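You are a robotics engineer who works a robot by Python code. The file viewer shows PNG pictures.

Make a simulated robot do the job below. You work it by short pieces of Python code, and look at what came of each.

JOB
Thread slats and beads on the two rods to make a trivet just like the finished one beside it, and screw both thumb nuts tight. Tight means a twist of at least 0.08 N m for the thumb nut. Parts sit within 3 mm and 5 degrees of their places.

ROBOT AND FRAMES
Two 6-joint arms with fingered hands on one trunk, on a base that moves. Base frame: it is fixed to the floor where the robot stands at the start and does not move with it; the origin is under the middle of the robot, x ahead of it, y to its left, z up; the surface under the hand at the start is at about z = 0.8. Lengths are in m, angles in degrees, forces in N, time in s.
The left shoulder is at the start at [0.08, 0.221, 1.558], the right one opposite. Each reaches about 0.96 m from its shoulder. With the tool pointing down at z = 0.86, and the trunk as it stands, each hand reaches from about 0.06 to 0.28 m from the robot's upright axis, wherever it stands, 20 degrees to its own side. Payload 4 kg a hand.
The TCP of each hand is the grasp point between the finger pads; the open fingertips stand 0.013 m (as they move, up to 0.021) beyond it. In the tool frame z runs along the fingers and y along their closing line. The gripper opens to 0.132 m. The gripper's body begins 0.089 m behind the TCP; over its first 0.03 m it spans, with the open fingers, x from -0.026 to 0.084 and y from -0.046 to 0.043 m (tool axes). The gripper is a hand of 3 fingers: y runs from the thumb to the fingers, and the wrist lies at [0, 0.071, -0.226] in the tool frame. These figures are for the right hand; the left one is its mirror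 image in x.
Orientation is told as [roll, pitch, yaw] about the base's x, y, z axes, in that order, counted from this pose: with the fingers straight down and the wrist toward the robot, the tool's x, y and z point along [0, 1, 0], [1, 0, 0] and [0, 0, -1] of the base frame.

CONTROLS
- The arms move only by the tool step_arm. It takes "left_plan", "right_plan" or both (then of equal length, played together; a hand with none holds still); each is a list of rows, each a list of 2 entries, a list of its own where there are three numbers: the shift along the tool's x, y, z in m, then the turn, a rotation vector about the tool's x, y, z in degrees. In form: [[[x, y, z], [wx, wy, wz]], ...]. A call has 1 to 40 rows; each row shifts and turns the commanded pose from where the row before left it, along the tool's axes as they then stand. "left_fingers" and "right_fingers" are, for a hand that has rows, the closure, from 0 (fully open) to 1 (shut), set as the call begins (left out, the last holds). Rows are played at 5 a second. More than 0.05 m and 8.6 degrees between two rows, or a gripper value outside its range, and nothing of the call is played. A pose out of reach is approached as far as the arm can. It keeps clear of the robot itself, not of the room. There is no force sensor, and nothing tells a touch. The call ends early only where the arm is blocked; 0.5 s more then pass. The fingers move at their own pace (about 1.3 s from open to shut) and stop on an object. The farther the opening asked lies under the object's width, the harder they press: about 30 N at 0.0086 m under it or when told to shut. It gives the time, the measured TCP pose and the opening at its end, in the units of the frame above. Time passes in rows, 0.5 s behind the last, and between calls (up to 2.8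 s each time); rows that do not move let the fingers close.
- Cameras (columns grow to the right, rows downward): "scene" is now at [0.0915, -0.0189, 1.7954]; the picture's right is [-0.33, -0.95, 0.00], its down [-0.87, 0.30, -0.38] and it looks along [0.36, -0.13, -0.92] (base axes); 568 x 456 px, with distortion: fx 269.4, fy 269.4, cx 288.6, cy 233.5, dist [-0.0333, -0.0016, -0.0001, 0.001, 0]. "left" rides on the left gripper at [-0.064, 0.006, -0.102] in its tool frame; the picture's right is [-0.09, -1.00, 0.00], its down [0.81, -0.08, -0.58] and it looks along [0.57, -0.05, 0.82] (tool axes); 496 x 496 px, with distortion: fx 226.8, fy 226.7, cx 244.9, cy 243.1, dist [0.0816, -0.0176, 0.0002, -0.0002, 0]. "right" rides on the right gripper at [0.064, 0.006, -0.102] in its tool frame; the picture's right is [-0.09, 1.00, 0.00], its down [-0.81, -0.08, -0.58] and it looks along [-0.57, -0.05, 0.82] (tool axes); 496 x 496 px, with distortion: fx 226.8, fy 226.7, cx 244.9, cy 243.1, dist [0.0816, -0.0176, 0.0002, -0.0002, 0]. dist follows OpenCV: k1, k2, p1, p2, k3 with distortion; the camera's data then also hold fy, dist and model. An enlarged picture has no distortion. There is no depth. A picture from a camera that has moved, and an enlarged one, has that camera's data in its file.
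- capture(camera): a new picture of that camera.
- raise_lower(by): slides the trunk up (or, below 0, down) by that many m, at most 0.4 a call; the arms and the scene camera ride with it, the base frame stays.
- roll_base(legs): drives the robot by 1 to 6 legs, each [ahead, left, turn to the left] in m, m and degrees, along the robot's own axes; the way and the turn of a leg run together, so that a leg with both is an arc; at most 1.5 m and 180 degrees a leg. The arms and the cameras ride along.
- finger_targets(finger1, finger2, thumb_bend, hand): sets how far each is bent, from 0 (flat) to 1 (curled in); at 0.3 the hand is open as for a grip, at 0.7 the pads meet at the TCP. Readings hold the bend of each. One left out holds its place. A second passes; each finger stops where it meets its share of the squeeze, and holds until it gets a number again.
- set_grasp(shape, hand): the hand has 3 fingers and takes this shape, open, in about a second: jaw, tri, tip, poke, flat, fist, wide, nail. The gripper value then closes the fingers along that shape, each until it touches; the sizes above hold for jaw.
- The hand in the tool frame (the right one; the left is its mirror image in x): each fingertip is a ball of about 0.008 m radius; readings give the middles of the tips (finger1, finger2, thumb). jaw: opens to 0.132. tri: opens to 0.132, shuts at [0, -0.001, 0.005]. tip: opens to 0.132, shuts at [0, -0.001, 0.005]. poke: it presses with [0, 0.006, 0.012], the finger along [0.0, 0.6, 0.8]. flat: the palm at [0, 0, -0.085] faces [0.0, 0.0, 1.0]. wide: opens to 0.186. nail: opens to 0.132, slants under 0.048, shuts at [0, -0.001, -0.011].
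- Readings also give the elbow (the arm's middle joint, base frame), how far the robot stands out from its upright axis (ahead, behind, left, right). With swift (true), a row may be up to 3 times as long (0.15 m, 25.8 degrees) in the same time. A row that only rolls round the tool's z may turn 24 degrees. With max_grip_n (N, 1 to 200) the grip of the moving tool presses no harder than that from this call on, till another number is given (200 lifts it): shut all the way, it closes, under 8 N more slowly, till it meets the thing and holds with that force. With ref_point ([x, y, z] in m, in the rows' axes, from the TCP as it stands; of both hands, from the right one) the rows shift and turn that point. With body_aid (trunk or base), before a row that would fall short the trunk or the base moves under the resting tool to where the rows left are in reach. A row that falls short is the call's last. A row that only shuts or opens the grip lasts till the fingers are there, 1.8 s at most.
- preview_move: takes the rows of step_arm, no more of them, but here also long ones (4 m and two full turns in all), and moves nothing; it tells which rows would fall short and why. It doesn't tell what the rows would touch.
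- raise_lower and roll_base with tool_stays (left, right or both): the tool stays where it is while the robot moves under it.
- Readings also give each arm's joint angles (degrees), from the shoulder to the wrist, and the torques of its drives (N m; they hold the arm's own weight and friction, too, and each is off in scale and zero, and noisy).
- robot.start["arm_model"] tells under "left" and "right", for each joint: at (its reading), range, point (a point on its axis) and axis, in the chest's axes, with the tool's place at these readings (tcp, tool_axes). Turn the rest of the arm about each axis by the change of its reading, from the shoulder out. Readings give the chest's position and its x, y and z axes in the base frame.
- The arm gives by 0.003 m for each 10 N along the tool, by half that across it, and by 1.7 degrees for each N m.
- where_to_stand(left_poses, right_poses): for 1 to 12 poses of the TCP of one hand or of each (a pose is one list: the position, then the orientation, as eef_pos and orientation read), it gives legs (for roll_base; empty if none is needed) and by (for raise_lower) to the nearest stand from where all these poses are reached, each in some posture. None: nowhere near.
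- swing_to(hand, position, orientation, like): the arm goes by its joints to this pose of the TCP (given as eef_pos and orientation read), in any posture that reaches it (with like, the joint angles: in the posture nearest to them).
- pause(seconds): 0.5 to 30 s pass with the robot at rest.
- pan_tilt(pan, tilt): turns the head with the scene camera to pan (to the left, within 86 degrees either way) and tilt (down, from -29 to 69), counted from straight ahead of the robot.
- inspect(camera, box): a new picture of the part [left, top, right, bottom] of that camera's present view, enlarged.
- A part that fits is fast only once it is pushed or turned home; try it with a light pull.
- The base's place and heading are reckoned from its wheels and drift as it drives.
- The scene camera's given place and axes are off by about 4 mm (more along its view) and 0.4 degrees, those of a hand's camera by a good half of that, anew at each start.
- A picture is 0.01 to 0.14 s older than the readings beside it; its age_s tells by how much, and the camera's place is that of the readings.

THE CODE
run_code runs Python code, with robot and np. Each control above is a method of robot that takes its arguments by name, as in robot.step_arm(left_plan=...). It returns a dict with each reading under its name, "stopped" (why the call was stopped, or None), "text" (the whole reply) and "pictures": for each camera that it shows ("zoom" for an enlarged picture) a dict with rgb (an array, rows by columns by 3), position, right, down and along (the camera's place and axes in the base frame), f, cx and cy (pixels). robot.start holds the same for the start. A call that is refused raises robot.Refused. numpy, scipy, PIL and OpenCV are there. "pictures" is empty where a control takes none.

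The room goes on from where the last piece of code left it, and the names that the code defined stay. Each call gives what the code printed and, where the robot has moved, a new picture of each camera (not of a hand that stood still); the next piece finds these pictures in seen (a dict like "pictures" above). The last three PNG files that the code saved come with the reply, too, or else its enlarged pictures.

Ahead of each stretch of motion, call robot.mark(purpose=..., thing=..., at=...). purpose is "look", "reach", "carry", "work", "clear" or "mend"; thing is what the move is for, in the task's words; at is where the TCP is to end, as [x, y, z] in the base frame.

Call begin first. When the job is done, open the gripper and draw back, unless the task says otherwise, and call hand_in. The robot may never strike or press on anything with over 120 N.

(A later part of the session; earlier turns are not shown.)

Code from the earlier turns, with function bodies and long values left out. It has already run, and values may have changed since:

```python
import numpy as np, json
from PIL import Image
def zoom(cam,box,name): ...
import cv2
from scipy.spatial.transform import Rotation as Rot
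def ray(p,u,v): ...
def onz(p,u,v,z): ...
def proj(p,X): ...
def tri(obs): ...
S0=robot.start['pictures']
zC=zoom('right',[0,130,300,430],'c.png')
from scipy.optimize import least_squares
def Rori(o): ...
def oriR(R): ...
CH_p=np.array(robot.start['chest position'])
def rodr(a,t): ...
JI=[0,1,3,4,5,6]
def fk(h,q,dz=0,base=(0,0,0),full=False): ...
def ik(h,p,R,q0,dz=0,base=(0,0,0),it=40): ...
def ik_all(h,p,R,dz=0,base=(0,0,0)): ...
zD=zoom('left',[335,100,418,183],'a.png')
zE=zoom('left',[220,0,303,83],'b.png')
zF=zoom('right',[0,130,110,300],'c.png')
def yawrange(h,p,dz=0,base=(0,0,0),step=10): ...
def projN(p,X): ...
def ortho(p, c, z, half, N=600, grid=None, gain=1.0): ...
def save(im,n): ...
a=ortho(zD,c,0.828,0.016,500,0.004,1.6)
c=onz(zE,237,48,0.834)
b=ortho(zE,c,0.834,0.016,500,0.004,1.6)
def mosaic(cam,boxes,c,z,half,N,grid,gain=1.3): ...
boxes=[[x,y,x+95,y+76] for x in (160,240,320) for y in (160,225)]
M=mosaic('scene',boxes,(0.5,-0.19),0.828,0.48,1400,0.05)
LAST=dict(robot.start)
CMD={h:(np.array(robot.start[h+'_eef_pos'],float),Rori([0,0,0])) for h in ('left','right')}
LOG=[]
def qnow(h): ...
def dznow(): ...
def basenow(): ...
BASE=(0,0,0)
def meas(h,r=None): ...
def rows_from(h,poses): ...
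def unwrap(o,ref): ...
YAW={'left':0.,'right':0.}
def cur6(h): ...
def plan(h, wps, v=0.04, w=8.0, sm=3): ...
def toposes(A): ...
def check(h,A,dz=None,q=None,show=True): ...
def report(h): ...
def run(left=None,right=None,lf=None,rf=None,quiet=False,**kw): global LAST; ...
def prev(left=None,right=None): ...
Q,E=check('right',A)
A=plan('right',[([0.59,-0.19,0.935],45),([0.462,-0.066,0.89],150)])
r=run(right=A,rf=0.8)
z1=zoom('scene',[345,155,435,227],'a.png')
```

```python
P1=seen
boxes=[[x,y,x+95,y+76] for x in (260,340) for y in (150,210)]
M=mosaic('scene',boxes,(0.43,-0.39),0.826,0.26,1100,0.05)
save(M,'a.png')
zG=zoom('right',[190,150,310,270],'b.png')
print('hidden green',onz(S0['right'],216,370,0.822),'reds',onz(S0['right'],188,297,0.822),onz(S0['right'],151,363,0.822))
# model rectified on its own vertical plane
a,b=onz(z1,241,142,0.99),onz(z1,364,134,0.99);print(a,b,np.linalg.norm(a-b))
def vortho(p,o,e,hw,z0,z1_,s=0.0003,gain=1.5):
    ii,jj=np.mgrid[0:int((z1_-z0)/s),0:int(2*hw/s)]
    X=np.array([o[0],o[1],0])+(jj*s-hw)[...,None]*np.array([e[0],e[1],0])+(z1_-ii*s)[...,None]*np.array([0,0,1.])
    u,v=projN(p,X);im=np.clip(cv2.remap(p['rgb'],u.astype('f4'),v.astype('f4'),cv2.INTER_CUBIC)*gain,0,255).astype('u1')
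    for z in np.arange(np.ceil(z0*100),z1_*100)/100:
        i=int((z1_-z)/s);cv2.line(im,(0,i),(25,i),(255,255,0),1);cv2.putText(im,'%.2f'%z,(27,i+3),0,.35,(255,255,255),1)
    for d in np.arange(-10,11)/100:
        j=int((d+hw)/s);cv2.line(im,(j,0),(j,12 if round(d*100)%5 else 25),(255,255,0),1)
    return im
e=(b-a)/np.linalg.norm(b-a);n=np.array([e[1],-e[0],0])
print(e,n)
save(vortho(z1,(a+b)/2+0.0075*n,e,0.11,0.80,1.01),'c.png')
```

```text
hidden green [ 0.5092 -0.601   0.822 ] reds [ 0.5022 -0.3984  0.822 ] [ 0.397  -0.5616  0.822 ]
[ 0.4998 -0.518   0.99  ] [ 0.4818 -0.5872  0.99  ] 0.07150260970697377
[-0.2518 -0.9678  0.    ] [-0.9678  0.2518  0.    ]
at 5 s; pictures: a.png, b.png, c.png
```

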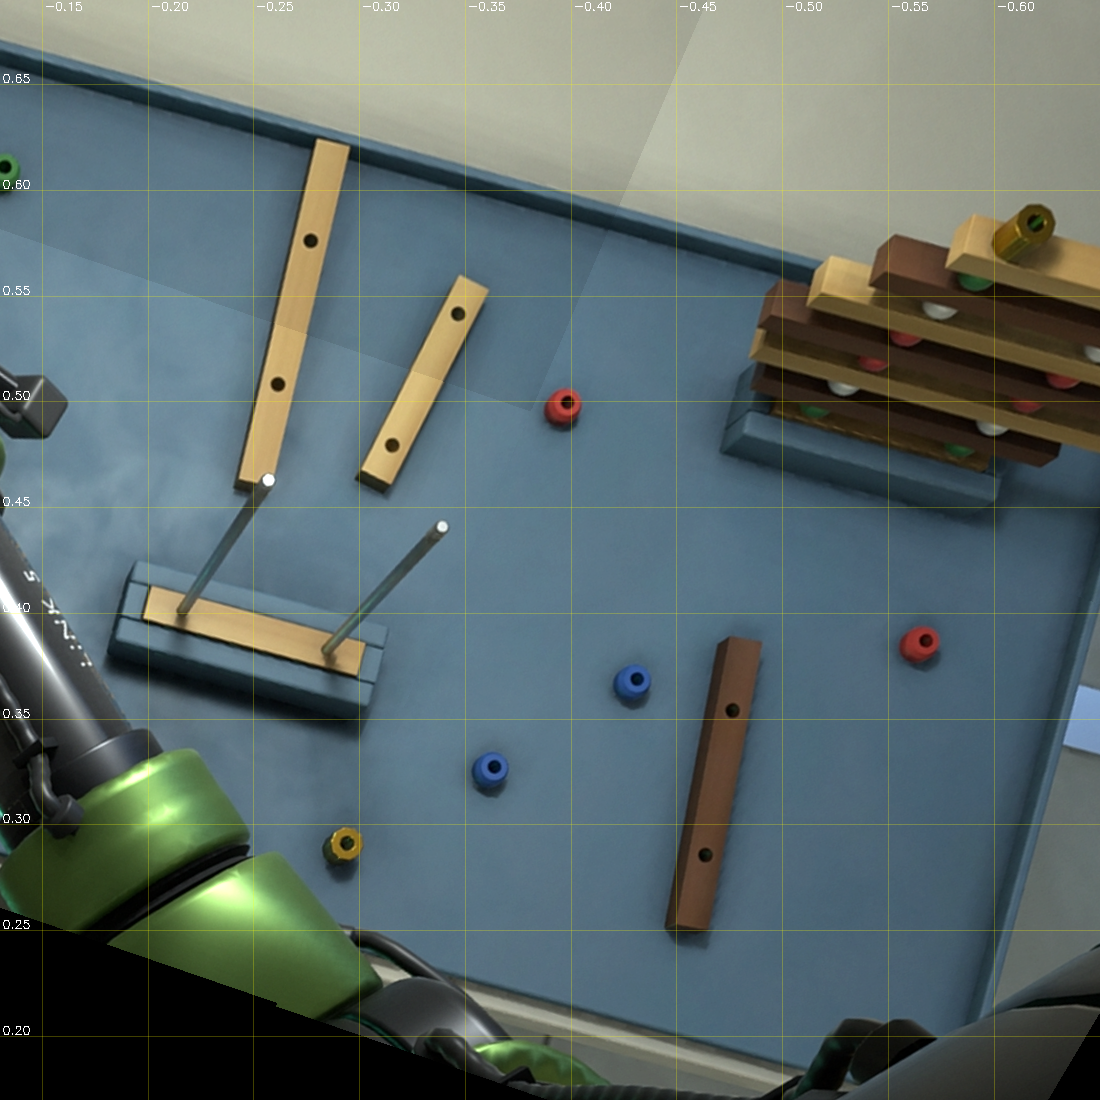

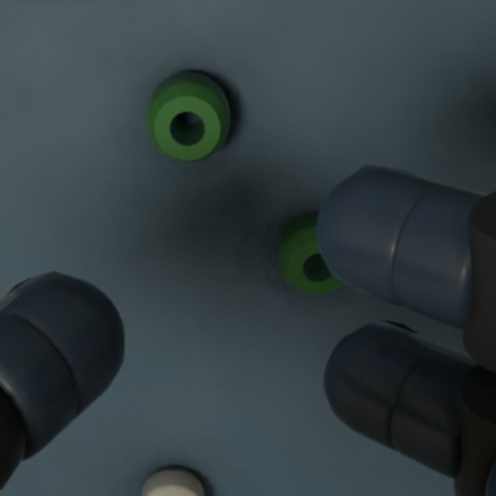

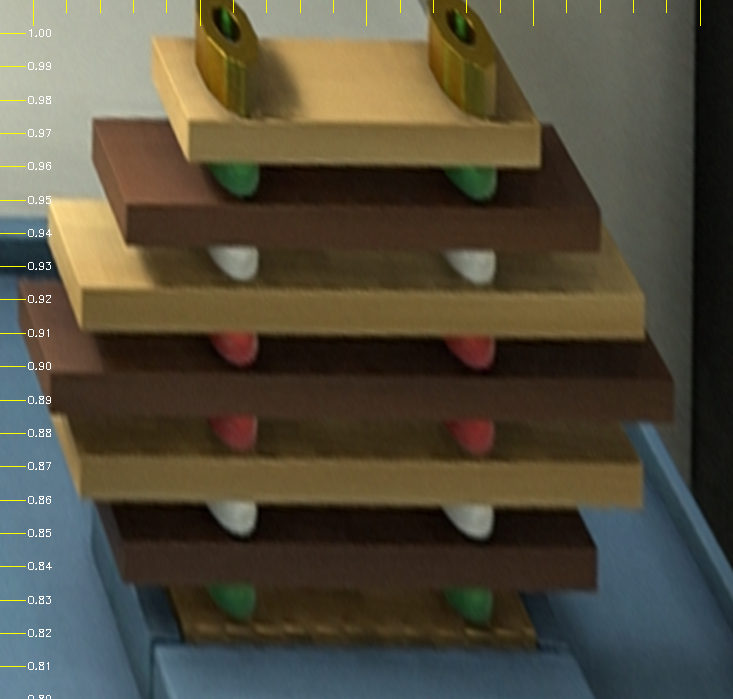

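```python
from scipy.ndimage import map_coordinates, gaussian_filter, gaussian_filter1d
def zoom_at(cam,X,ref=None,size=83):
    ref=ref or robot.capture(camera=cam)['pictures'][cam]
    u,v=proj(ref,X);H,W=ref['rgb'].shape[:2]
    sx,sy=(size,size) if cam!='scene' else (95,76)
    l=int(np.clip(u-sx/2,0,W-sx));t=int(np.clip(v-sy/2,0,H-sy))
    return robot.inspect(camera=cam,box=[l,t,l+sx,t+sy])['pictures']['zoom']
def sample(p,X,sig=1.0):
    key='g%.1f'%sig
    if key not in p: p[key]=np.stack([gaussian_filter(p['rgb'][...,k].astype(float),sig) for k in range(3)],-1)
    u,v=projN(p,X)
    return np.stack([map_coordinates(p[key][...,k],[v,u],order=1,mode='nearest') for k in range(3)],-1)
def fit_ring(p,c,r0=0.00325,search=0.004,sign=1,sig=1.0,e1=np.array([1.,0,0]),e2=np.array([0,1.,0]),fixr=False,dr=0.0009):
    # circle with an edge that is dark inside (sign=1), on the plane through c spanned by e1,e2
    c=np.array(c,float);th=np.linspace(0,2*np.pi,72,endpoint=False);U=np.cos(th)[:,None]*e1+np.sin(th)[:,None]*e2
    if search>0:
        g=np.arange(-search,search+1e-9,0.0003);G=c+g[:,None,None]*e1+g[None,:,None]*e2
        I=lambda r:np.log(sample(p,G[:,:,None,:]+r*U[::2],sig).sum(-1)+20)
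        d=sign*(I(r0+0.0006)-I(r0-0.0006));sc=np.percentile(d,30,axis=-1)+0.5*d.mean(-1)
        i,j=np.unravel_index(sc.argmax(),sc.shape);c=G[i,j]
    r=r0
    for it in range(3):
        rr=r+np.arange(-dr,dr+1e-9,0.00003)
        I=sample(p,c+rr[None,:,None]*U[:,None,:],sig).sum(-1)
        g=sign*gaussian_filter1d(I,3,axis=1,order=1,mode='nearest');k=g.argmax(1);s=g.max(1);re=rr[k]
        ok=(k>1)&(k<len(rr)-2)&(s>0.2*np.median(s))
        pts=np.c_[re*np.cos(th),re*np.sin(th)][ok]
        f=least_squares(lambda x:(np.hypot(pts[:,0]-x[0],pts[:,1]-x[1])-(r0 if fixr else x[2]))*1000,[0,0,r],loss='cauchy',f_scale=0.08)
        c=c+f.x[0]*e1+f.x[1]*e2;r=r0 if fixr else f.x[2]
    return dict(c=c,r=r,res=float(np.median(np.abs(f.fun))),n=int(ok.sum()),p=p,uv=proj(p,c),e1=e1,e2=e2)
def show_fits(F,name='a.png',half=0.011,N=240,gain=1.6):
    T=[]
    for f in F:
        s=2*half/N;ii,jj=np.mgrid[0:N,0:N]
        X=f['c']+(half-(ii+.5)*s)[...,None]*f['e1']+(half-(jj+.5)*s)[...,None]*f['e2']
        u,v=projN(f['p'],X);im=np.clip(cv2.remap(f['p']['rgb'],u.astype('f4'),v.astype('f4'),cv2.INTER_CUBIC)*gain,0,255).astype('u1')
        for t in np.linspace(0,2*np.pi,16,endpoint=False): cv2.circle(im,(int(round(N/2-.5+f['r']/s*np.cos(t))),int(round(N/2-.5+f['r']/s*np.sin(t)))),1,(255,0,255),-1)
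        cv2.putText(im,f.get('name',''),(3,12),0,.4,(255,255,0),1);T.append(im)
    k=min(5,len(T))
    while len(T)%k:T.append(np.zeros_like(T[0]))
    save(np.vstack([np.hstack(T[i:i+k]) for i in range(0,len(T),k)]),name)
FE=dict(g1=[0.463,-0.066,0.826],g2=[0.459,-0.027,0.826],g3=[0.609,-0.132,0.826],C1=[0.463,-0.115,0.826],C2=[0.394,-0.107,0.826],
 w1=[0.528,0.010,0.826],w2=[0.471,0.104,0.826],w3=[0.594,0.165,0.826],w4=[0.486,0.194,0.826],r1=[0.617,0.053,0.826],r2=[0.549,0.157,0.826],
 B1=[0.368,0.051,0.826],B2=[0.388,0.118,0.826],A1=[0.676,0.072,0.826],A2=[0.690,0.140,0.826],
 D1=[0.508,-0.261,0.826],D2=[0.576,-0.277,0.826],E1=[0.479,-0.316,0.826],E2=[0.541,-0.347,0.826],r3=[0.499,-0.398,0.826],r4=[0.387,-0.568,0.826],
 F1=[0.286,-0.464,0.826],F2=[0.354,-0.477,0.826],b1=[0.327,-0.364,0.826],b2=[0.369,-0.431,0.826])
FE={k:np.array(v) for k,v in FE.items()}
OBS=[];NV=[0]
def look(cam,names,search=0.005,add=True,show='a.png',r0=0.00325,**kw):
    ref=robot.capture(camera=cam)['pictures'][cam];F=[];NV[0]+=1
    for n in names:
        p=zoom_at(cam,FE[n],ref);f=fit_ring(p,FE[n],r0=r0,search=search,**kw);f['name']=n;f['cam']=cam;f['view']=NV[0];F.append(f)
        print(cam,n,f['c'],'r %.2f res %.2f n %d'%(f['r']*1000,f['res'],f['n']))
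    if add: OBS.extend(F)
    if show: show_fits(F,show)
    return F
F=look('right',['g1','g3','C1','C2','w1','r1','r2','w3','B1'],search=0.007)
F2=look('left',['w3','w4','r2','A2'],search=0.007,show='b.png')
F3=look('scene',['g3','w3','w4','r1','r2','A1','A2','B1','B2','D1','D2','E1','E2','r3','r4','F1','F2','b1','b2'],search=0.003,show='c.png')
```

```text
right g1 [ 0.4653 -0.0711  0.826 ] r 3.18 res 0.00 n 72
right g3 [ 0.6072 -0.1341  0.826 ] r 3.16 res 0.00 n 72
right C1 [ 0.4642 -0.1179  0.826 ] r 3.66 res 0.03 n 72
right C2 [ 0.3967 -0.1105  0.826 ] r 3.46 res 0.06 n 72
right w1 [0.526  0.0032 0.826 ] r 3.13 res 0.00 n 72
right r1 [0.6116 0.0455 0.826 ] r 3.12 res 0.00 n 72
right r2 [0.5495 0.1541 0.826 ] r 3.34 res 0.26 n 72
right w3 [0.5883 0.1629 0.826 ] r 3.62 res 0.31 n 69
right B1 [0.3701 0.0424 0.826 ] r 3.33 res 0.03 n 72
left w3 [0.5929 0.1617 0.826 ] r 3.23 res 0.02 n 72
left w4 [0.4867 0.1907 0.826 ] r 3.25 res 0.00 n 72
left r2 [0.5492 0.1544 0.826 ] r 3.24 res 0.00 n 72
left A2 [0.6872 0.1377 0.826 ] r 3.43 res 0.03 n 72
scene g3 [ 0.6113 -0.1324  0.826 ] r 3.01 res 0.11 n 72
scene w3 [0.5946 0.1649 0.826 ] r 3.08 res 0.09 n 72
scene w4 [0.4859 0.195  0.826 ] r 3.04 res 0.10 n 72
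scene r1 [0.6181 0.0526 0.826 ] r 3.05 res 0.10 n 72
scene r2 [0.5495 0.1576 0.826 ] r 3.04 res 0.09 n 72
scene A1 [0.6763 0.0718 0.826 ] r 3.24 res 0.09 n 72
scene A2 [0.691  0.1399 0.826 ] r 3.20 res 0.12 n 72
scene B1 [0.3689 0.0511 0.826 ] r 3.46 res 0.08 n 72
scene B2 [0.3889 0.1181 0.826 ] r 3.36 res 0.09 n 72
scene D1 [ 0.5083 -0.2615  0.826 ] r 3.09 res 0.09 n 72
scene D2 [ 0.5763 -0.2771  0.826 ] r 3.16 res 0.08 n 72
scene E1 [ 0.4796 -0.3153  0.826 ] r 3.31 res 0.08 n 72
scene E2 [ 0.5416 -0.3468  0.826 ] r 3.20 res 0.12 n 72
scene r3 [ 0.5    -0.3984  0.826 ] r 2.98 res 0.12 n 72
scene r4 [ 0.3872 -0.568   0.826 ] r 3.09 res 0.12 n 72
scene F1 [ 0.2856 -0.4638  0.826 ] r 3.31 res 0.07 n 72
scene F2 [ 0.354  -0.4765  0.826 ] r 3.27 res 0.10 n 72
scene b1 [ 0.3273 -0.3636  0.826 ] r 3.07 res 0.09 n 72
scene b2 [ 0.3689 -0.4315  0.826 ] r 3.07 res 0.08 n 72
at 5 s; pictures: a.png, b.png, c.png
```

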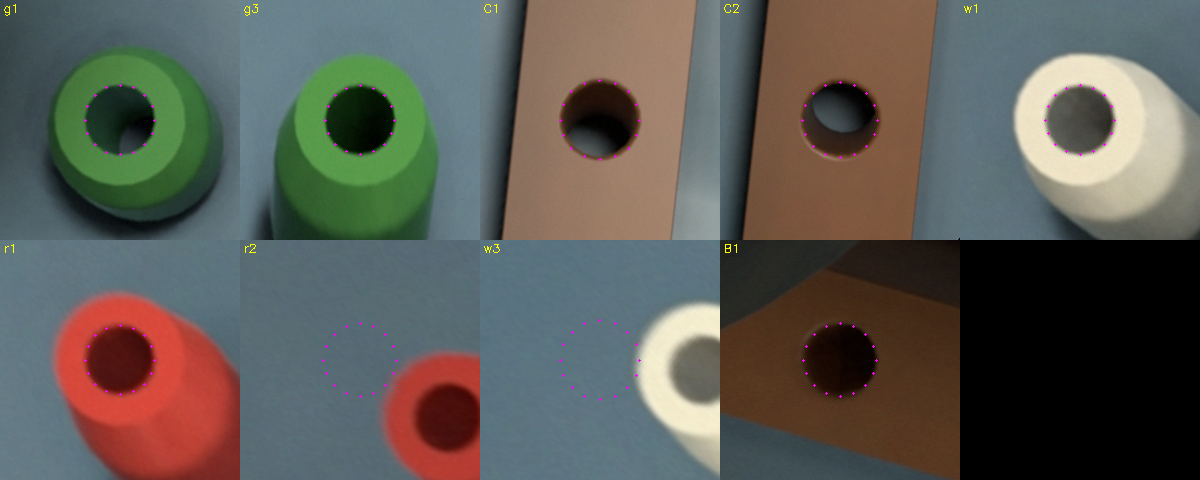

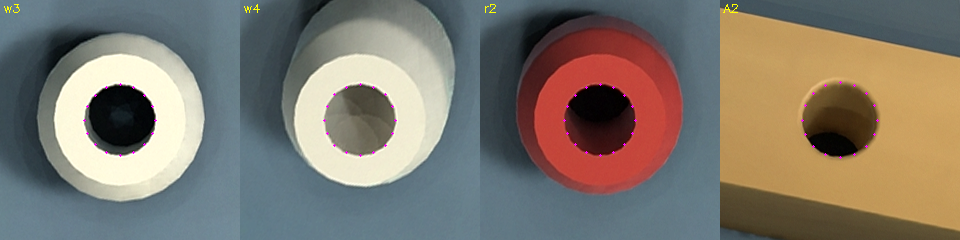

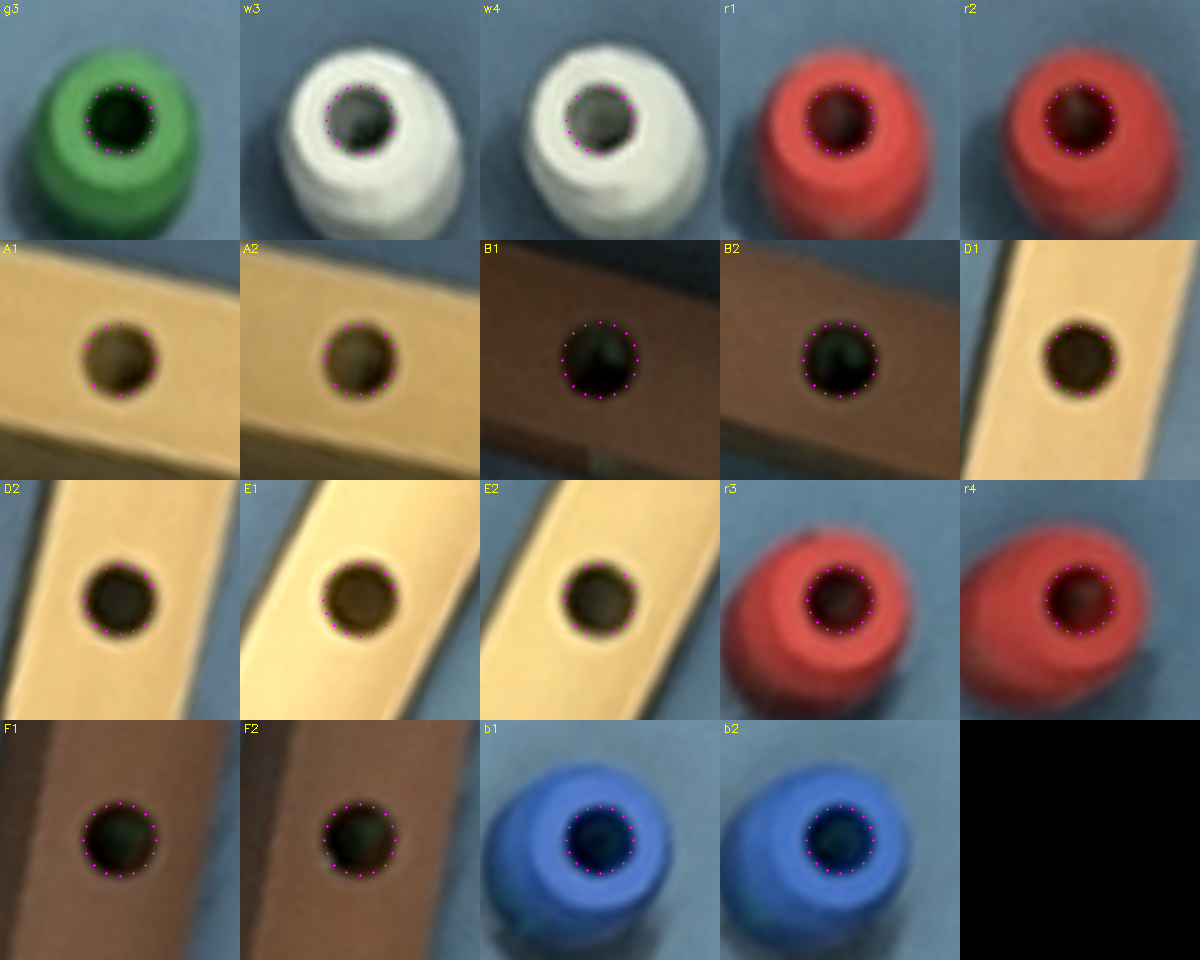

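```python
OBS[:]=[o for o in OBS if not(o['cam']=='right' and o['name'] in('r2','w3'))]
for o in OBS:
    if o['cam']=='right' and o['name'] in FE: pass
FE['r2']=np.array([0.544,0.147,0.826]);FE['w3']=np.array([0.587,0.154,0.826])
v=[o['view'] for o in OBS if o['cam']=='right'][0]
F=look('right',['r2','w3'],search=0.004,show=None)
for f in F:f['view']=v
FE['r2']=np.array([0.549,0.154,0.826]);FE['w3']=np.array([0.593,0.162,0.826])
NV[0]+=1;F=[]
for n,p in (('g3',S0['right']),('C1',S0['right']),('D1',zF),('E1',zF),('D2',zC),('E2',zC)):
    f=fit_ring(p,FE[n],search=0.008,sig=0.6,dr=0.0015);f.update(name=n,cam='right',view=NV[0],lowres=True);F.append(f);print(n,f['c'],f['r'],f['res'])
show_fits(F,'a.png');OBS.extend(F)
# fingertips in the right picture
p,R=meas('right');im=zG['rgb'].copy()
for t in LAST['right_fingertips']:
    X=p+R@np.array(t);u=proj(zG,X);d=(X-zG['position'])@zG['along']
    cv2.circle(im,(int(u[0]),int(u[1])),int(zG['f']*0.008/d),(255,0,255),1)
save(cv2.resize(im,None,fx=1.8,fy=1.8),'b.png')
```

```text
right r2 [0.5442 0.146  0.826 ] r 3.09 res 0.03 n 72
right w3 [0.5873 0.1535 0.826 ] r 3.10 res 0.03 n 72
g3 [ 0.6085 -0.1387  0.826 ] 0.0030579119569154687 0.08973415150486763
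C1 [ 0.4646 -0.1221  0.826 ] 0.0031674805517101687 0.12442031207442086
D1 [ 0.5089 -0.2656  0.826 ] 0.003238741435385112 0.05890655738942331
E1 [ 0.4813 -0.3188  0.826 ] 0.00318272150446146 0.05310024219741917
D2 [ 0.5752 -0.2805  0.826 ] 0.0029603659133998687 0.07531254266599213
E2 [ 0.5423 -0.3488  0.826 ] 0.0026081375267092205 0.18024753842512428
at 5 s; pictures: a.png, b.png
```

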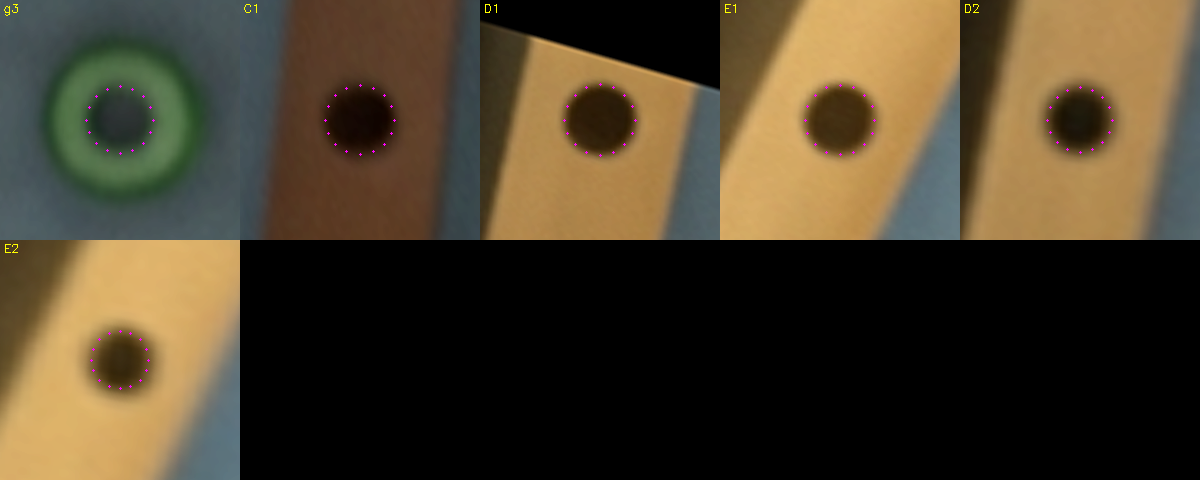

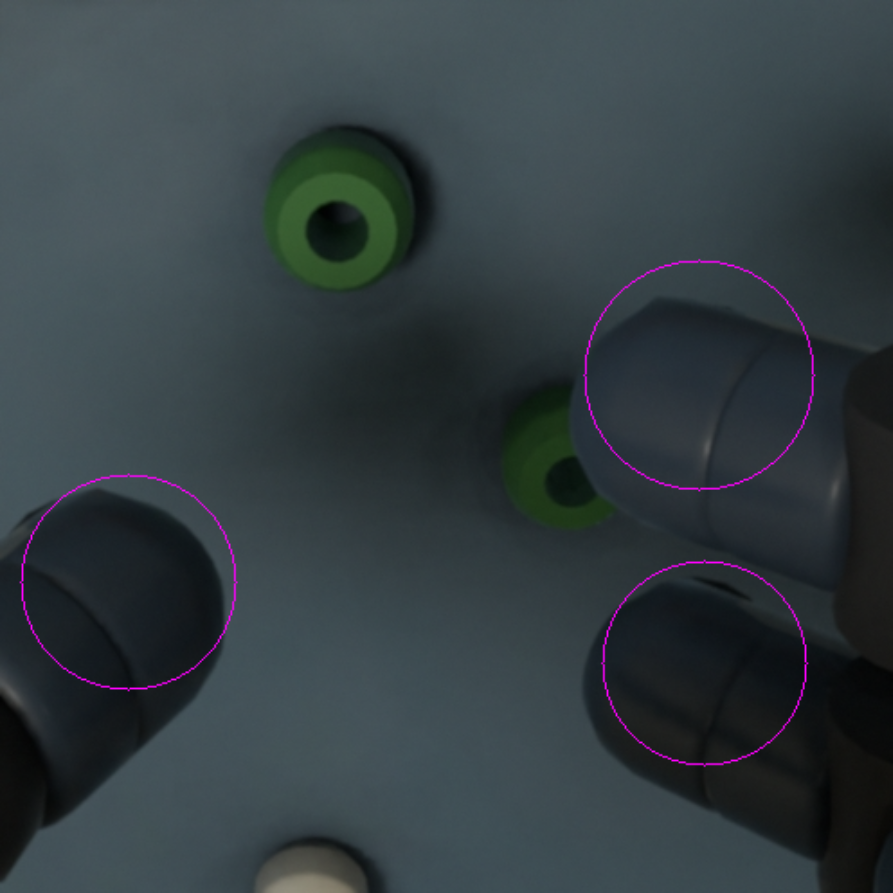

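```python
CAL={c:np.zeros(6) for c in ('left','right','scene')}
def camR(p): 
    U,_,Vt=np.linalg.svd(np.array([p['right'],p['down'],p['along']]).T);return U@Vt
def corr(p,cam,x=None):
    x=CAL[cam] if x is None else x
    R=camR(p);R2=R@Rot.from_rotvec(x[3:]).as_matrix()
    q=dict(p);q.update(position=p['position']+R@x[:3],right=R2[:,0],down=R2[:,1],along=R2[:,2],raw=p);return q
def prep(o):
    if 'dc' not in o:
        p=o['p'];R=camR(p);d=R.T@(o['c']-p['position']);o['dist0']=np.linalg.norm(d);o['dc']=d/o['dist0']
        raw=p.get('raw',p);o['P0']=np.array(raw['position']);o['R0']=camR(raw)
def kind(n):
    if n.startswith('rod'):return 'rod'
    if n[0] in 'gwrb':return 'bead'
    if n[0] in 'ABCDEF':return 'slat'
    return n
ZK=dict(bead=0.822,slat=0.822)
VIEW={}
def ba(obs=None,verbose=True,upd=True):
    obs=obs or OBS
    for o in obs:prep(o)
    names=sorted({o['name'] for o in obs});views=sorted({o['view'] for o in obs});cams=['left','right','scene']
    kinds=sorted({kind(n) for n in names})
    ni={n:i for i,n in enumerate(names)};vi={v:i for i,v in enumerate(views)}
    N,V,K=len(names),len(views),len(kinds)
    x0=np.r_[np.concatenate([CAL[c] for c in cams]),np.concatenate([VIEW.get(v,np.zeros(6)) for v in views]),np.concatenate([FE[n][:2] for n in names]),[ZK.get(k,np.mean([FE[n][2] for n in names if kind(n)==k])) for k in kinds],0.00325,0.07]
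    ic=np.array([cams.index(o['cam']) for o in obs]);iv=np.array([vi[o['view']] for o in obs]);inn=np.array([ni[o['name']] for o in obs]);ik_=np.array([kinds.index(kind(n)) for n in names])
    P0=np.array([o['P0'] for o in obs]);RR=np.array([o['R0'] for o in obs]);dc=np.array([o['dc'] for o in obs])
    sig=np.array([0.0002 if o['cam']=='scene' else (0.00025 if o.get('lowres') else 0.00008) for o in obs])
    isb=np.array([kind(o['name'])=='bead' and o['cam']!='scene' and not o.get('lowres') for o in obs]);ang=np.array([o['r']/o['dist0'] for o in obs])
    pairs=[(ni[a+'1'],ni[a+'2']) for a in list('ABCDEF')+['rod'] if a+'1' in ni and a+'2' in ni]
    def un(x): return x[:18].reshape(3,6),x[18:18+6*V].reshape(V,6),np.c_[x[18+6*V:18+6*V+2*N].reshape(N,2),x[-2-K:-2][ik_]]
    sc=np.array([[.0014]*3+[.0025]*3]*2+[[.003,.003,.005]+[.005]*3])
    def res(x):
        C,W,X=un(x)
        Pc=P0+np.einsum('nij,nj->ni',RR,C[ic,:3])+W[iv,:3]
        Rc=Rot.from_rotvec(W[iv,3:]).as_matrix()@RR@Rot.from_rotvec(C[ic,3:]).as_matrix()
        d=np.einsum('nij,nj->ni',Rc,dc);D=X[inn]-Pc;L=np.linalg.norm(D,axis=1)
        e=np.cross(d,D)/sig[:,None]
        return np.r_[e.ravel(),((ang*L-x[-2])/0.00002)[isb],(C/sc).ravel(),(W/np.array([.0003]*3+[.0013]*3)).ravel(),[(np.linalg.norm(X[a]-X[b])-x[-1])/0.0001 for a,b in pairs]]
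    f=least_squares(res,x0,loss='soft_l1',f_scale=2,x_scale=1e-3)
    C,W,X=un(f.x);sd=np.sqrt(np.diag(np.linalg.pinv(f.jac.T@f.jac)))
    if upd:
        for i,c in enumerate(cams):CAL[c]=C[i].copy()
        for n in names:FE[n]=X[ni[n]].copy()
        for v in views:VIEW[v]=W[vi[v]].copy()
        for k,z in zip(kinds,f.x[-2-K:-2]):ZK[k]=z
    if verbose:
        print('cost',round(f.cost,1),'n',len(obs))
        for i,c in enumerate(cams):print(c,(C[i,:3]*1000).round(2),np.degrees(C[i,3:]).round(2),'sd',(sd[6*i:6*i+3]*1000).round(2),np.degrees(sd[6*i+3:6*i+6]).round(2))
        print(dict(zip(kinds,f.x[-2-K:-2].round(4))),sd[-2-K:-2],'r',f.x[-2],'pitch',f.x[-1])
        e=np.linalg.norm(f.fun[:3*len(obs)].reshape(-1,3),axis=1)
        print('big',[(o['name'],o['view'],round(a,1)) for o,a in zip(obs,e) if a>3])
    return f
f=ba()
for n in FE:print(n,FE[n])
print(VIEW)
```

```text
cost 22.6 n 38
left [ 1.02 -0.25  0.16] [ 0.02 -0.02  0.03] sd [0.91 1.08 1.13] [0.14 0.12 0.11]
right [ 0.77 -1.71 -1.71] [-0.07  0.04  0.19] sd [0.57 0.8  0.95] [0.09 0.1  0.11]
scene [ 0.97 -0.85  2.14] [-0.12  0.18 -0.32] sd [2.1  2.28 3.17] [0.13 0.13 0.13]
{'bead': np.float64(0.8209), 'slat': np.float64(0.8214)} [0.0014 0.0014] r 0.0032592641573361385 pitch 0.06980685056029427
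big []
g1 [ 0.4645 -0.0707  0.8209]
g2 [ 0.459 -0.027  0.826]
g3 [ 0.6103 -0.1361  0.8209]
C1 [ 0.463  -0.119   0.8214]
C2 [ 0.3936 -0.1113  0.8214]
w1 [0.5274 0.0059 0.8209]
w2 [0.471 0.104 0.826]
w3 [0.5916 0.1615 0.8209]
w4 [0.4831 0.1913 0.8209]
r1 [0.616  0.0493 0.8209]
r2 [0.5469 0.1541 0.8209]
B1 [0.3665 0.0468 0.8214]
B2 [0.3861 0.1138 0.8214]
A1 [0.6736 0.0686 0.8214]
A2 [0.6877 0.137  0.8214]
D1 [ 0.5078 -0.2659  0.8214]
D2 [ 0.5759 -0.2813  0.8214]
E1 [ 0.4794 -0.3201  0.8214]
E2 [ 0.5417 -0.3514  0.8214]
r3 [ 0.5005 -0.4036  0.8209]
r4 [ 0.3884 -0.575   0.8209]
F1 [ 0.2858 -0.4705  0.8214]
F2 [ 0.3545 -0.4828  0.8214]
b1 [ 0.3272 -0.3697  0.8209]
b2 [ 0.3693 -0.4377  0.8209]
{1: array([-0.    , -0.    , -0.0001,  0.0006,  0.0004, -0.0005]), 2: array([-0.    , -0.    , -0.    , -0.0001, -0.    , -0.0002]), 3: array([ 0.    , -0.    , -0.    , -0.0002,  0.0002,  0.0002]), 5: array([ 0.    ,  0.0001,  0.0002, -0.0001,  0.0001, -0.    ])}
at 5 s; pictures: none, as the robot has not moved
```

```python
def off(h): return meas(h)[0]-CMD[h][0]
def tcp_for(X,yaw,t): # TCP that puts tool point t (x,y) over X
    R=Rori([0,0,yaw]) if np.isscalar(yaw) else Rori(yaw)
    return np.array(X)-R@np.array([t[0],t[1],t[2] if len(t)>2 else 0])
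T=tcp_for(FE['g1'],150,(0,0.002));T[2]=0.8255
robot.mark(purpose='reach',thing='green bead',at=T.tolist())
o=off('right')
A=plan('right',[(T-o+[0,0,0.025],150,0.025),(T-o,150,0.012)])
r=run(right=A,rf=0.83)
print(T,LAST['right_fingertips'])
def lookc(cam,names,search=0.003,add=True,show='a.png',r0=0.00325,pos=None,**kw):
    ref=corr(robot.capture(camera=cam)['pictures'][cam],cam);F=[];NV[0]+=1
    for n in names:
        X=FE[n] if pos is None else pos[n]
        p=corr(zoom_at(cam,X,ref),cam);f=fit_ring(p,X,r0=r0,search=search,**kw);f.update(name=n,cam=cam,view=NV[0]);F.append(f)
        s=''
        if cam!='scene':
            P,R=meas(cam);s='tool %s'%((R.T@(f['c']-P))*1000).round(2)
        print(cam,n,f['c'],'d',((f['c']-X)*1000).round(2)[:2],'r %.3f res %.2f n %d'%(f['r']*1000,f['res'],f['n']),s)
    if add: OBS.extend([f for f in F if f['res']<0.12 and f['n']>40])
    if show: show_fits(F,show)
    return F
F=lookc('right',['g1','g2','C1','C2','g3'])
zG=zoom('right',[180,160,320,300],'b.png')
```

```text
right t 7.1 pos [ 0.4664 -0.0727  0.8275] ori [0.0, -0.3, 149.7] err mm [-1.3  0.3  2.5] deg [ 0.15  0.26 -0.3 ] w 0.0231 bend [0.63, 0.63, 0.63] dz 0.000
[ 0.4662 -0.0717  0.8255] [[0.0125, 0.019, 0.0049], [-0.0124, 0.0192, 0.0053], [0.0007, -0.0205, 0.0045]]
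right g1 [ 0.4634 -0.0708  0.8209] d [-1.11 -0.09] r 3.278 res 0.03 n 72 tool [-0.09  3.55  6.59]
right g2 [ 0.4556 -0.0268  0.826 ] d [-3.36  0.22] r 2.317 res 0.26 n 63 tool [-34.22  32.45   1.67]
right C1 [ 0.462  -0.1187  0.8214] d [-0.99  0.33] r 3.751 res 0.03 n 72 tool [ 41.92 -19.44   5.99]
right C2 [ 0.3931 -0.111   0.8214] d [-0.51  0.26] r 3.528 res 0.03 n 72 tool [70.06 43.95  6.32]
right g3 [ 0.6075 -0.1375  0.8209] d [-2.75 -1.35] r 2.876 res 0.31 n 51 tool [ -15.24 -154.56    5.76]
at 7 s; pictures: scene, right, a.png, b.png
```

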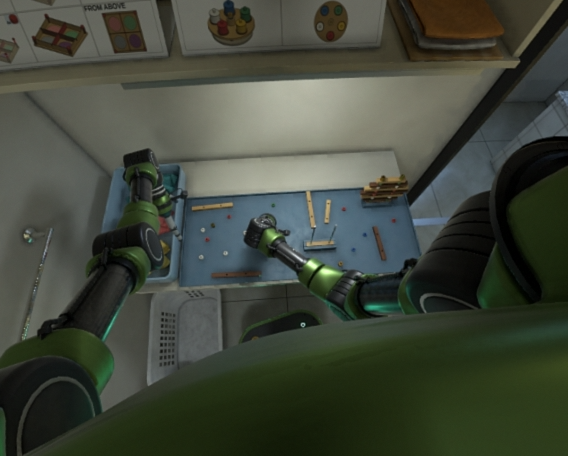

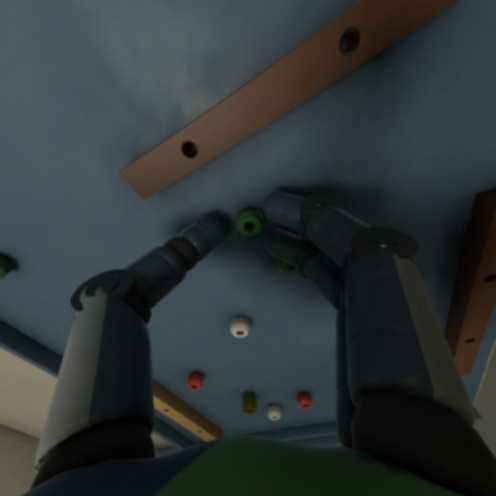

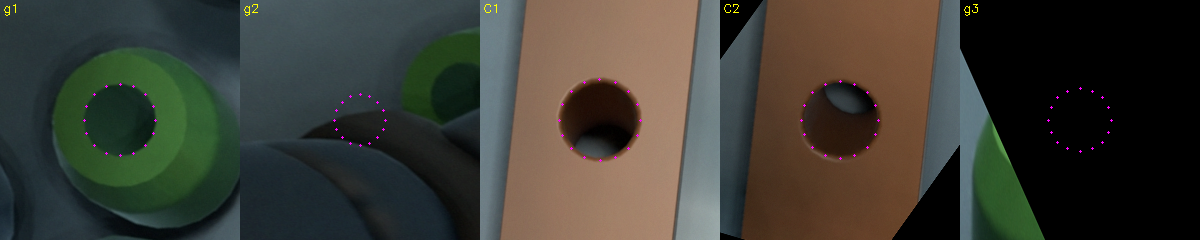

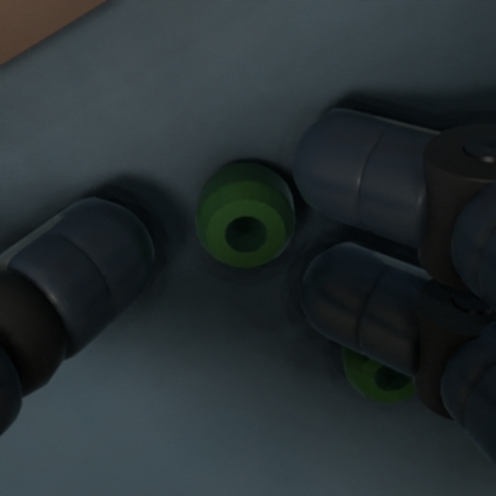

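```python
print(LAST['text'])
f=ba()
print(FE['g1'],VIEW[NV[0]])
def tips_overlay(h,p,name):
    P,R=meas(h);im=np.clip(p['rgb']*1.6,0,255).astype('u1');pc=corr(p,h);k=2
    im=cv2.resize(im,None,fx=k,fy=k)
    for t in LAST[h+'_fingertips']:
        X=P+R@np.array(t);d=X-pc['position'];d/=np.linalg.norm(d);a=np.cross(d,[0,0,1.]);a/=np.linalg.norm(a);b=np.cross(d,a)
        for th in np.linspace(0,6.283,40):
            u=(proj(pc,X+0.008*(a*np.cos(th)+b*np.sin(th)))+.5)*k;cv2.circle(im,(int(u[0]),int(u[1])),1,(255,0,255),-1)
    save(im,name)
tips_overlay('right',zG,'a.png')
pc=corr(zG,'right')
X=FE['g1']
print(pc['position']-X)
save(ortho(pc,X,X[2],0.016,640,0.002,2.2),'b.png')
```

```text
time: 7.1
left_eef_pos: [0.599, 0.2213, 0.9413]
left_orientation: [-0.1, 0.1, 0.0]
left_gripper_width: 0.1323
left_shape: jaw
left_bend: [0.3, 0.3, 0.3]
left_fingertips: [[-0.0118, 0.0739, 0.0044], [0.0125, 0.0744, 0.0048], [0.0002, -0.0753, 0.0037]]
left_joint angles: [0.0, 39.2, 0.0, 36.3, 0.0, -115.5, 0.0]
left_joint torques: [0.17, 21.34, 0.84, 5.99, 0.02, -0.43, 0.01]
left_elbow: [0.346, 0.2192, 1.2904]
right_eef_pos: [0.4664, -0.0727, 0.8275]
right_orientation: [0.0, -0.3, 149.7]
right_gripper_width: 0.0231
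right_shape: jaw
right_bend: [0.63, 0.63, 0.63]
right_fingertips: [[0.0125, 0.019, 0.0049], [-0.0124, 0.0192, 0.0053], [0.0007, -0.0205, 0.0045]]
right_joint angles: [-29.5, 2.5, 0.0, 71.4, -40.5, -58.5, -103.1]
right_joint torques: [-0.19, 9.18, 0.02, 7.89, -0.45, -0.04, 0.03]
right_elbow: [0.1271, -0.1949, 1.1825]
right joints allow a turn about the tool's z of: [300.0, -40.0]
trunk travel left (down, up): [-0.811, 0.029]
robot x, y, heading: [0.0024, -0.0007, -0.1]
stands out: [0.726, 0.29, 0.293, 0.318]
chest position: [0.004, 0.0009, 1.5586]
chest axes: [[1.0, 0.0, -0.0027], [0.0, 1.0, -0.0003], [0.0027, 0.0003, 1.0]]
head pan, tilt: [-19.0, 67.4]
cost 27.2 n 41
left [0.96 0.16 0.67] [-0.01 -0.03  0.04] sd [0.89 1.03 1.1 ] [0.14 0.13 0.11]
right [ 0.69 -1.69 -1.78] [-0.06  0.04  0.2 ] sd [0.54 0.8  0.96] [0.09 0.1  0.11]
scene [ 0.84 -0.7   0.02] [-0.14  0.19 -0.32] sd [2.09 2.26 2.79] [0.13 0.13 0.13]
{'bead': np.float64(0.8202), 'slat': np.float64(0.8208)} [0.0013 0.0014] r 0.003273996280582881 pitch 0.06995772001284818
big []
[ 0.4641 -0.0705  0.8202] [ 0.0003 -0.0002  0.0003 -0.0001 -0.0006 -0.0002]
[-0.0357 -0.0545  0.1084]
at 7 s; pictures: a.png, b.png
```

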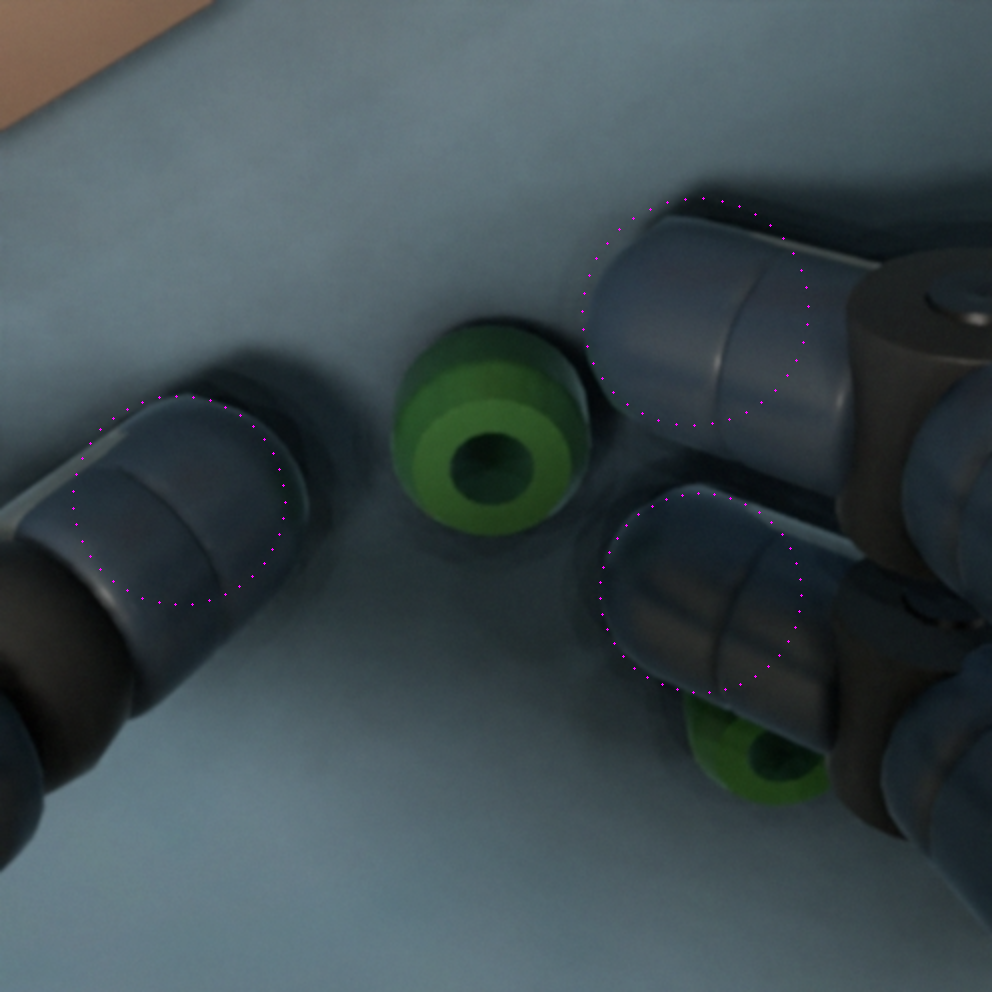

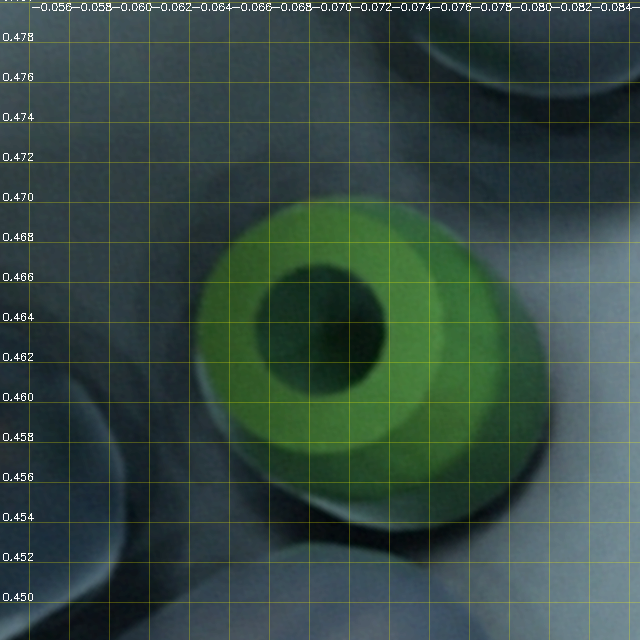

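```python
T=tcp_for(FE['g1'],150,(0,0.0022));T[2]=0.8218
o=off('right')
A=plan('right',[(T-o,150,0.004)],sm=2)
r=run(right=A)
F=lookc('right',['g1'],add=False)
A=np.array([cur6('right')]*1)
r=run(right=A,rf=1.0,max_grip_n=8)
print(LAST['right_fingertips'],LAST['right_joint torques'])
F=lookc('right',['g1'],add=False)
zG=zoom('right',[190,170,310,290],'b.png')
```

```text
right t 8.0 pos [ 0.4656 -0.072   0.8212] ori [0.1, -0.3, 149.7] err mm [-1.7 -0.1  1.9] deg [ 0.06  0.31 -0.3 ] w 0.0229 bend [0.63, 0.63, 0.63] dz 0.001
right g1 [ 0.4623 -0.0709  0.8202] d [-1.85 -0.37] r 3.303 res 0.02 n 72 tool [0.71 3.42 0.99]
right t 8.9 pos [ 0.4693 -0.0716  0.8223] ori [0.0, -0.1, 149.8] err mm [2.  0.3 3. ] deg [ 0.05  0.09 -0.2 ] w 0.0043 bend [0.68, 0.68, 0.68] dz 0.000
[[0.0124, 0.0108, 0.0055], [-0.0126, 0.0108, 0.0064], [-0.0001, -0.0127, 0.0047]] [-1.63, 6.62, -0.37, 5.43, 0.84, 0.14, 0.14]
right g1 [ 0.4669 -0.0699  0.8202] d [2.74 0.56] r 3.363 res 0.03 n 72 tool [-0.21  2.92  2.07]
at 9 s; pictures: scene, right, a.png, b.png
```

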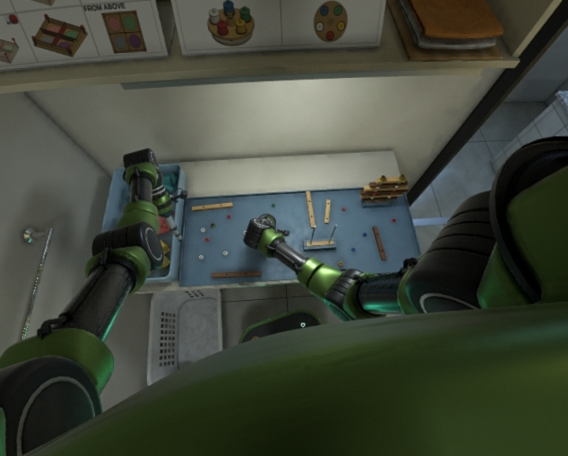

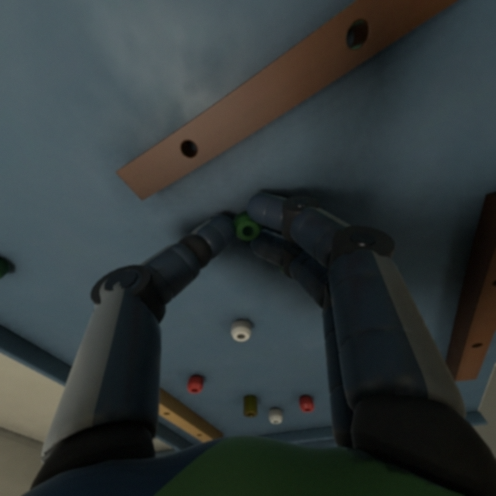

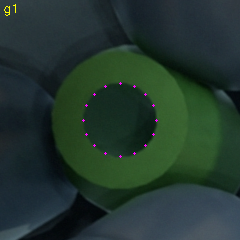

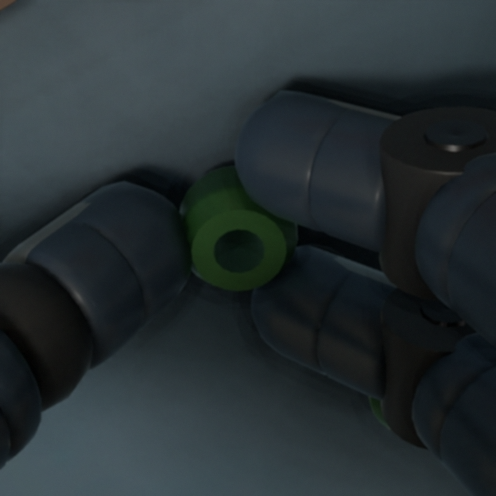

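```python
FE['rod1']=np.array([0.401,-0.222,0.986]);FE['rod2']=np.array([0.383,-0.290,0.986])
F=lookc('scene',['rod1','rod2'],r0=0.0022,sign=-1,search=0.006,show='c.png')
for f in F: print(f['c'])
T=tcp_for(FE['rod1'],150,(0.012,0.0029));T[2]=1.02
robot.mark(purpose='carry',thing='green bead',at=[0.403,-0.223,0.95])
c=cur6('right')[:3]
A=plan('right',[(c+[0,0,0.02],150,0.01),([0.44,-0.13,1.0],150),(T,150,0.03)])
check('right',A)
r=run(right=A)
print(LAST['right_fingertips'],LAST['right_joint torques'])
```

```text
scene rod1 [ 0.3995 -0.2207  0.986 ] d [-1.54  1.34] r 2.008 res 0.09 n 72 
scene rod2 [ 0.3814 -0.2894  0.986 ] d [-1.56  0.63] r 1.919 res 0.05 n 72 
[ 0.3995 -0.2207  0.986 ]
[ 0.3814 -0.2894  0.986 ]
right n 12 maxerr 0.0000 qmin [ -30.  -16.   69.  -41.  -78. -141.] qmax [  -9.    3.  122.  -25.  -57. -102.] end [  -9.  -16.  122.  -25.  -74. -141.]
right t 12.0 pos [ 0.4083 -0.2121  1.0199] ori [0.0, -0.3, 149.8] err mm [-1.2  1.  -0.1] deg [ 0.15  0.26 -0.2 ] w 0.0053 bend [0.69, 0.7, 0.68] dz 0.000
[[0.0124, 0.0097, 0.005], [-0.0117, 0.0075, 0.0041], [-0.0002, -0.0109, 0.0047]] [-0.65, 4.63, 0.16, 8.06, -0.42, 0.35, -0.02]
at 12 s; pictures: scene, right, c.png
```

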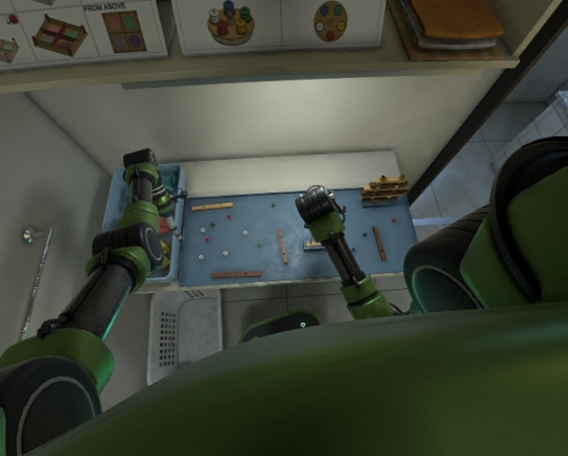

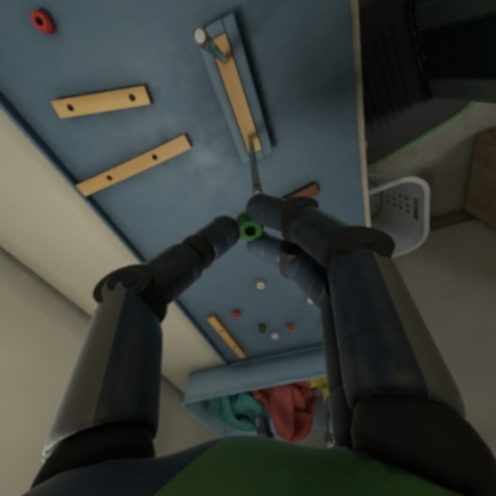

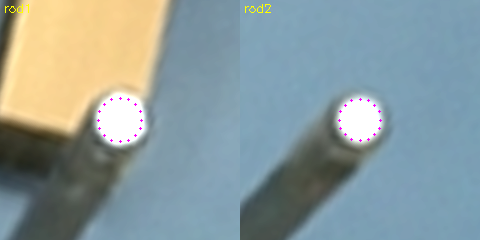

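```python
zG=zoom('right',[205,165,305,265],'b.png')
zH=zoom('right',[165,0,248,83],'c.png')
F=lookc('right',['D1','D2','E1','E2','r3','w1','r1','rod2'],show='a.png',add=False)
```

```text
right D1 [ 0.507  -0.2686  0.8208] d [-0.61 -2.42] r 3.480 res 0.00 n 72 tool [  -0.82 -114.75  198.48]
right D2 [ 0.5752 -0.2841  0.8208] d [-0.57 -2.52] r 3.422 res 0.03 n 72 tool [ -21.74 -181.55  198.13]
right E1 [ 0.4784 -0.3231  0.8208] d [-0.64 -2.63] r 3.495 res 0.03 n 72 tool [  60.68 -117.49  198.47]
right E2 [ 0.5409 -0.3545  0.8208] d [-0.62 -2.6 ] r 3.457 res 0.03 n 72 tool [  56.31 -187.29  198.1 ]
right r3 [ 0.4995 -0.4067  0.8202] d [-0.8  -2.52] r 3.295 res 0.00 n 72 tool [ 122.36 -177.76  198.74]
right w1 [0.5265 0.0036 0.8202] d [-0.73 -2.69] r 3.150 res 0.03 n 72 tool [-245.9     5.31  199.7 ]
right r1 [0.6153 0.0471 0.8202] d [-0.69 -2.75] r 3.106 res 0.06 n 72 tool [-328.11  -49.56  199.41]
right rod2 [ 0.3814 -0.2931  0.986 ] d [-1.64 -3.09] r 3.399 res 0.30 n 68 tool [ 83.55 -17.64  33.81]
at 12 s; pictures: b.png, c.png, a.png
```

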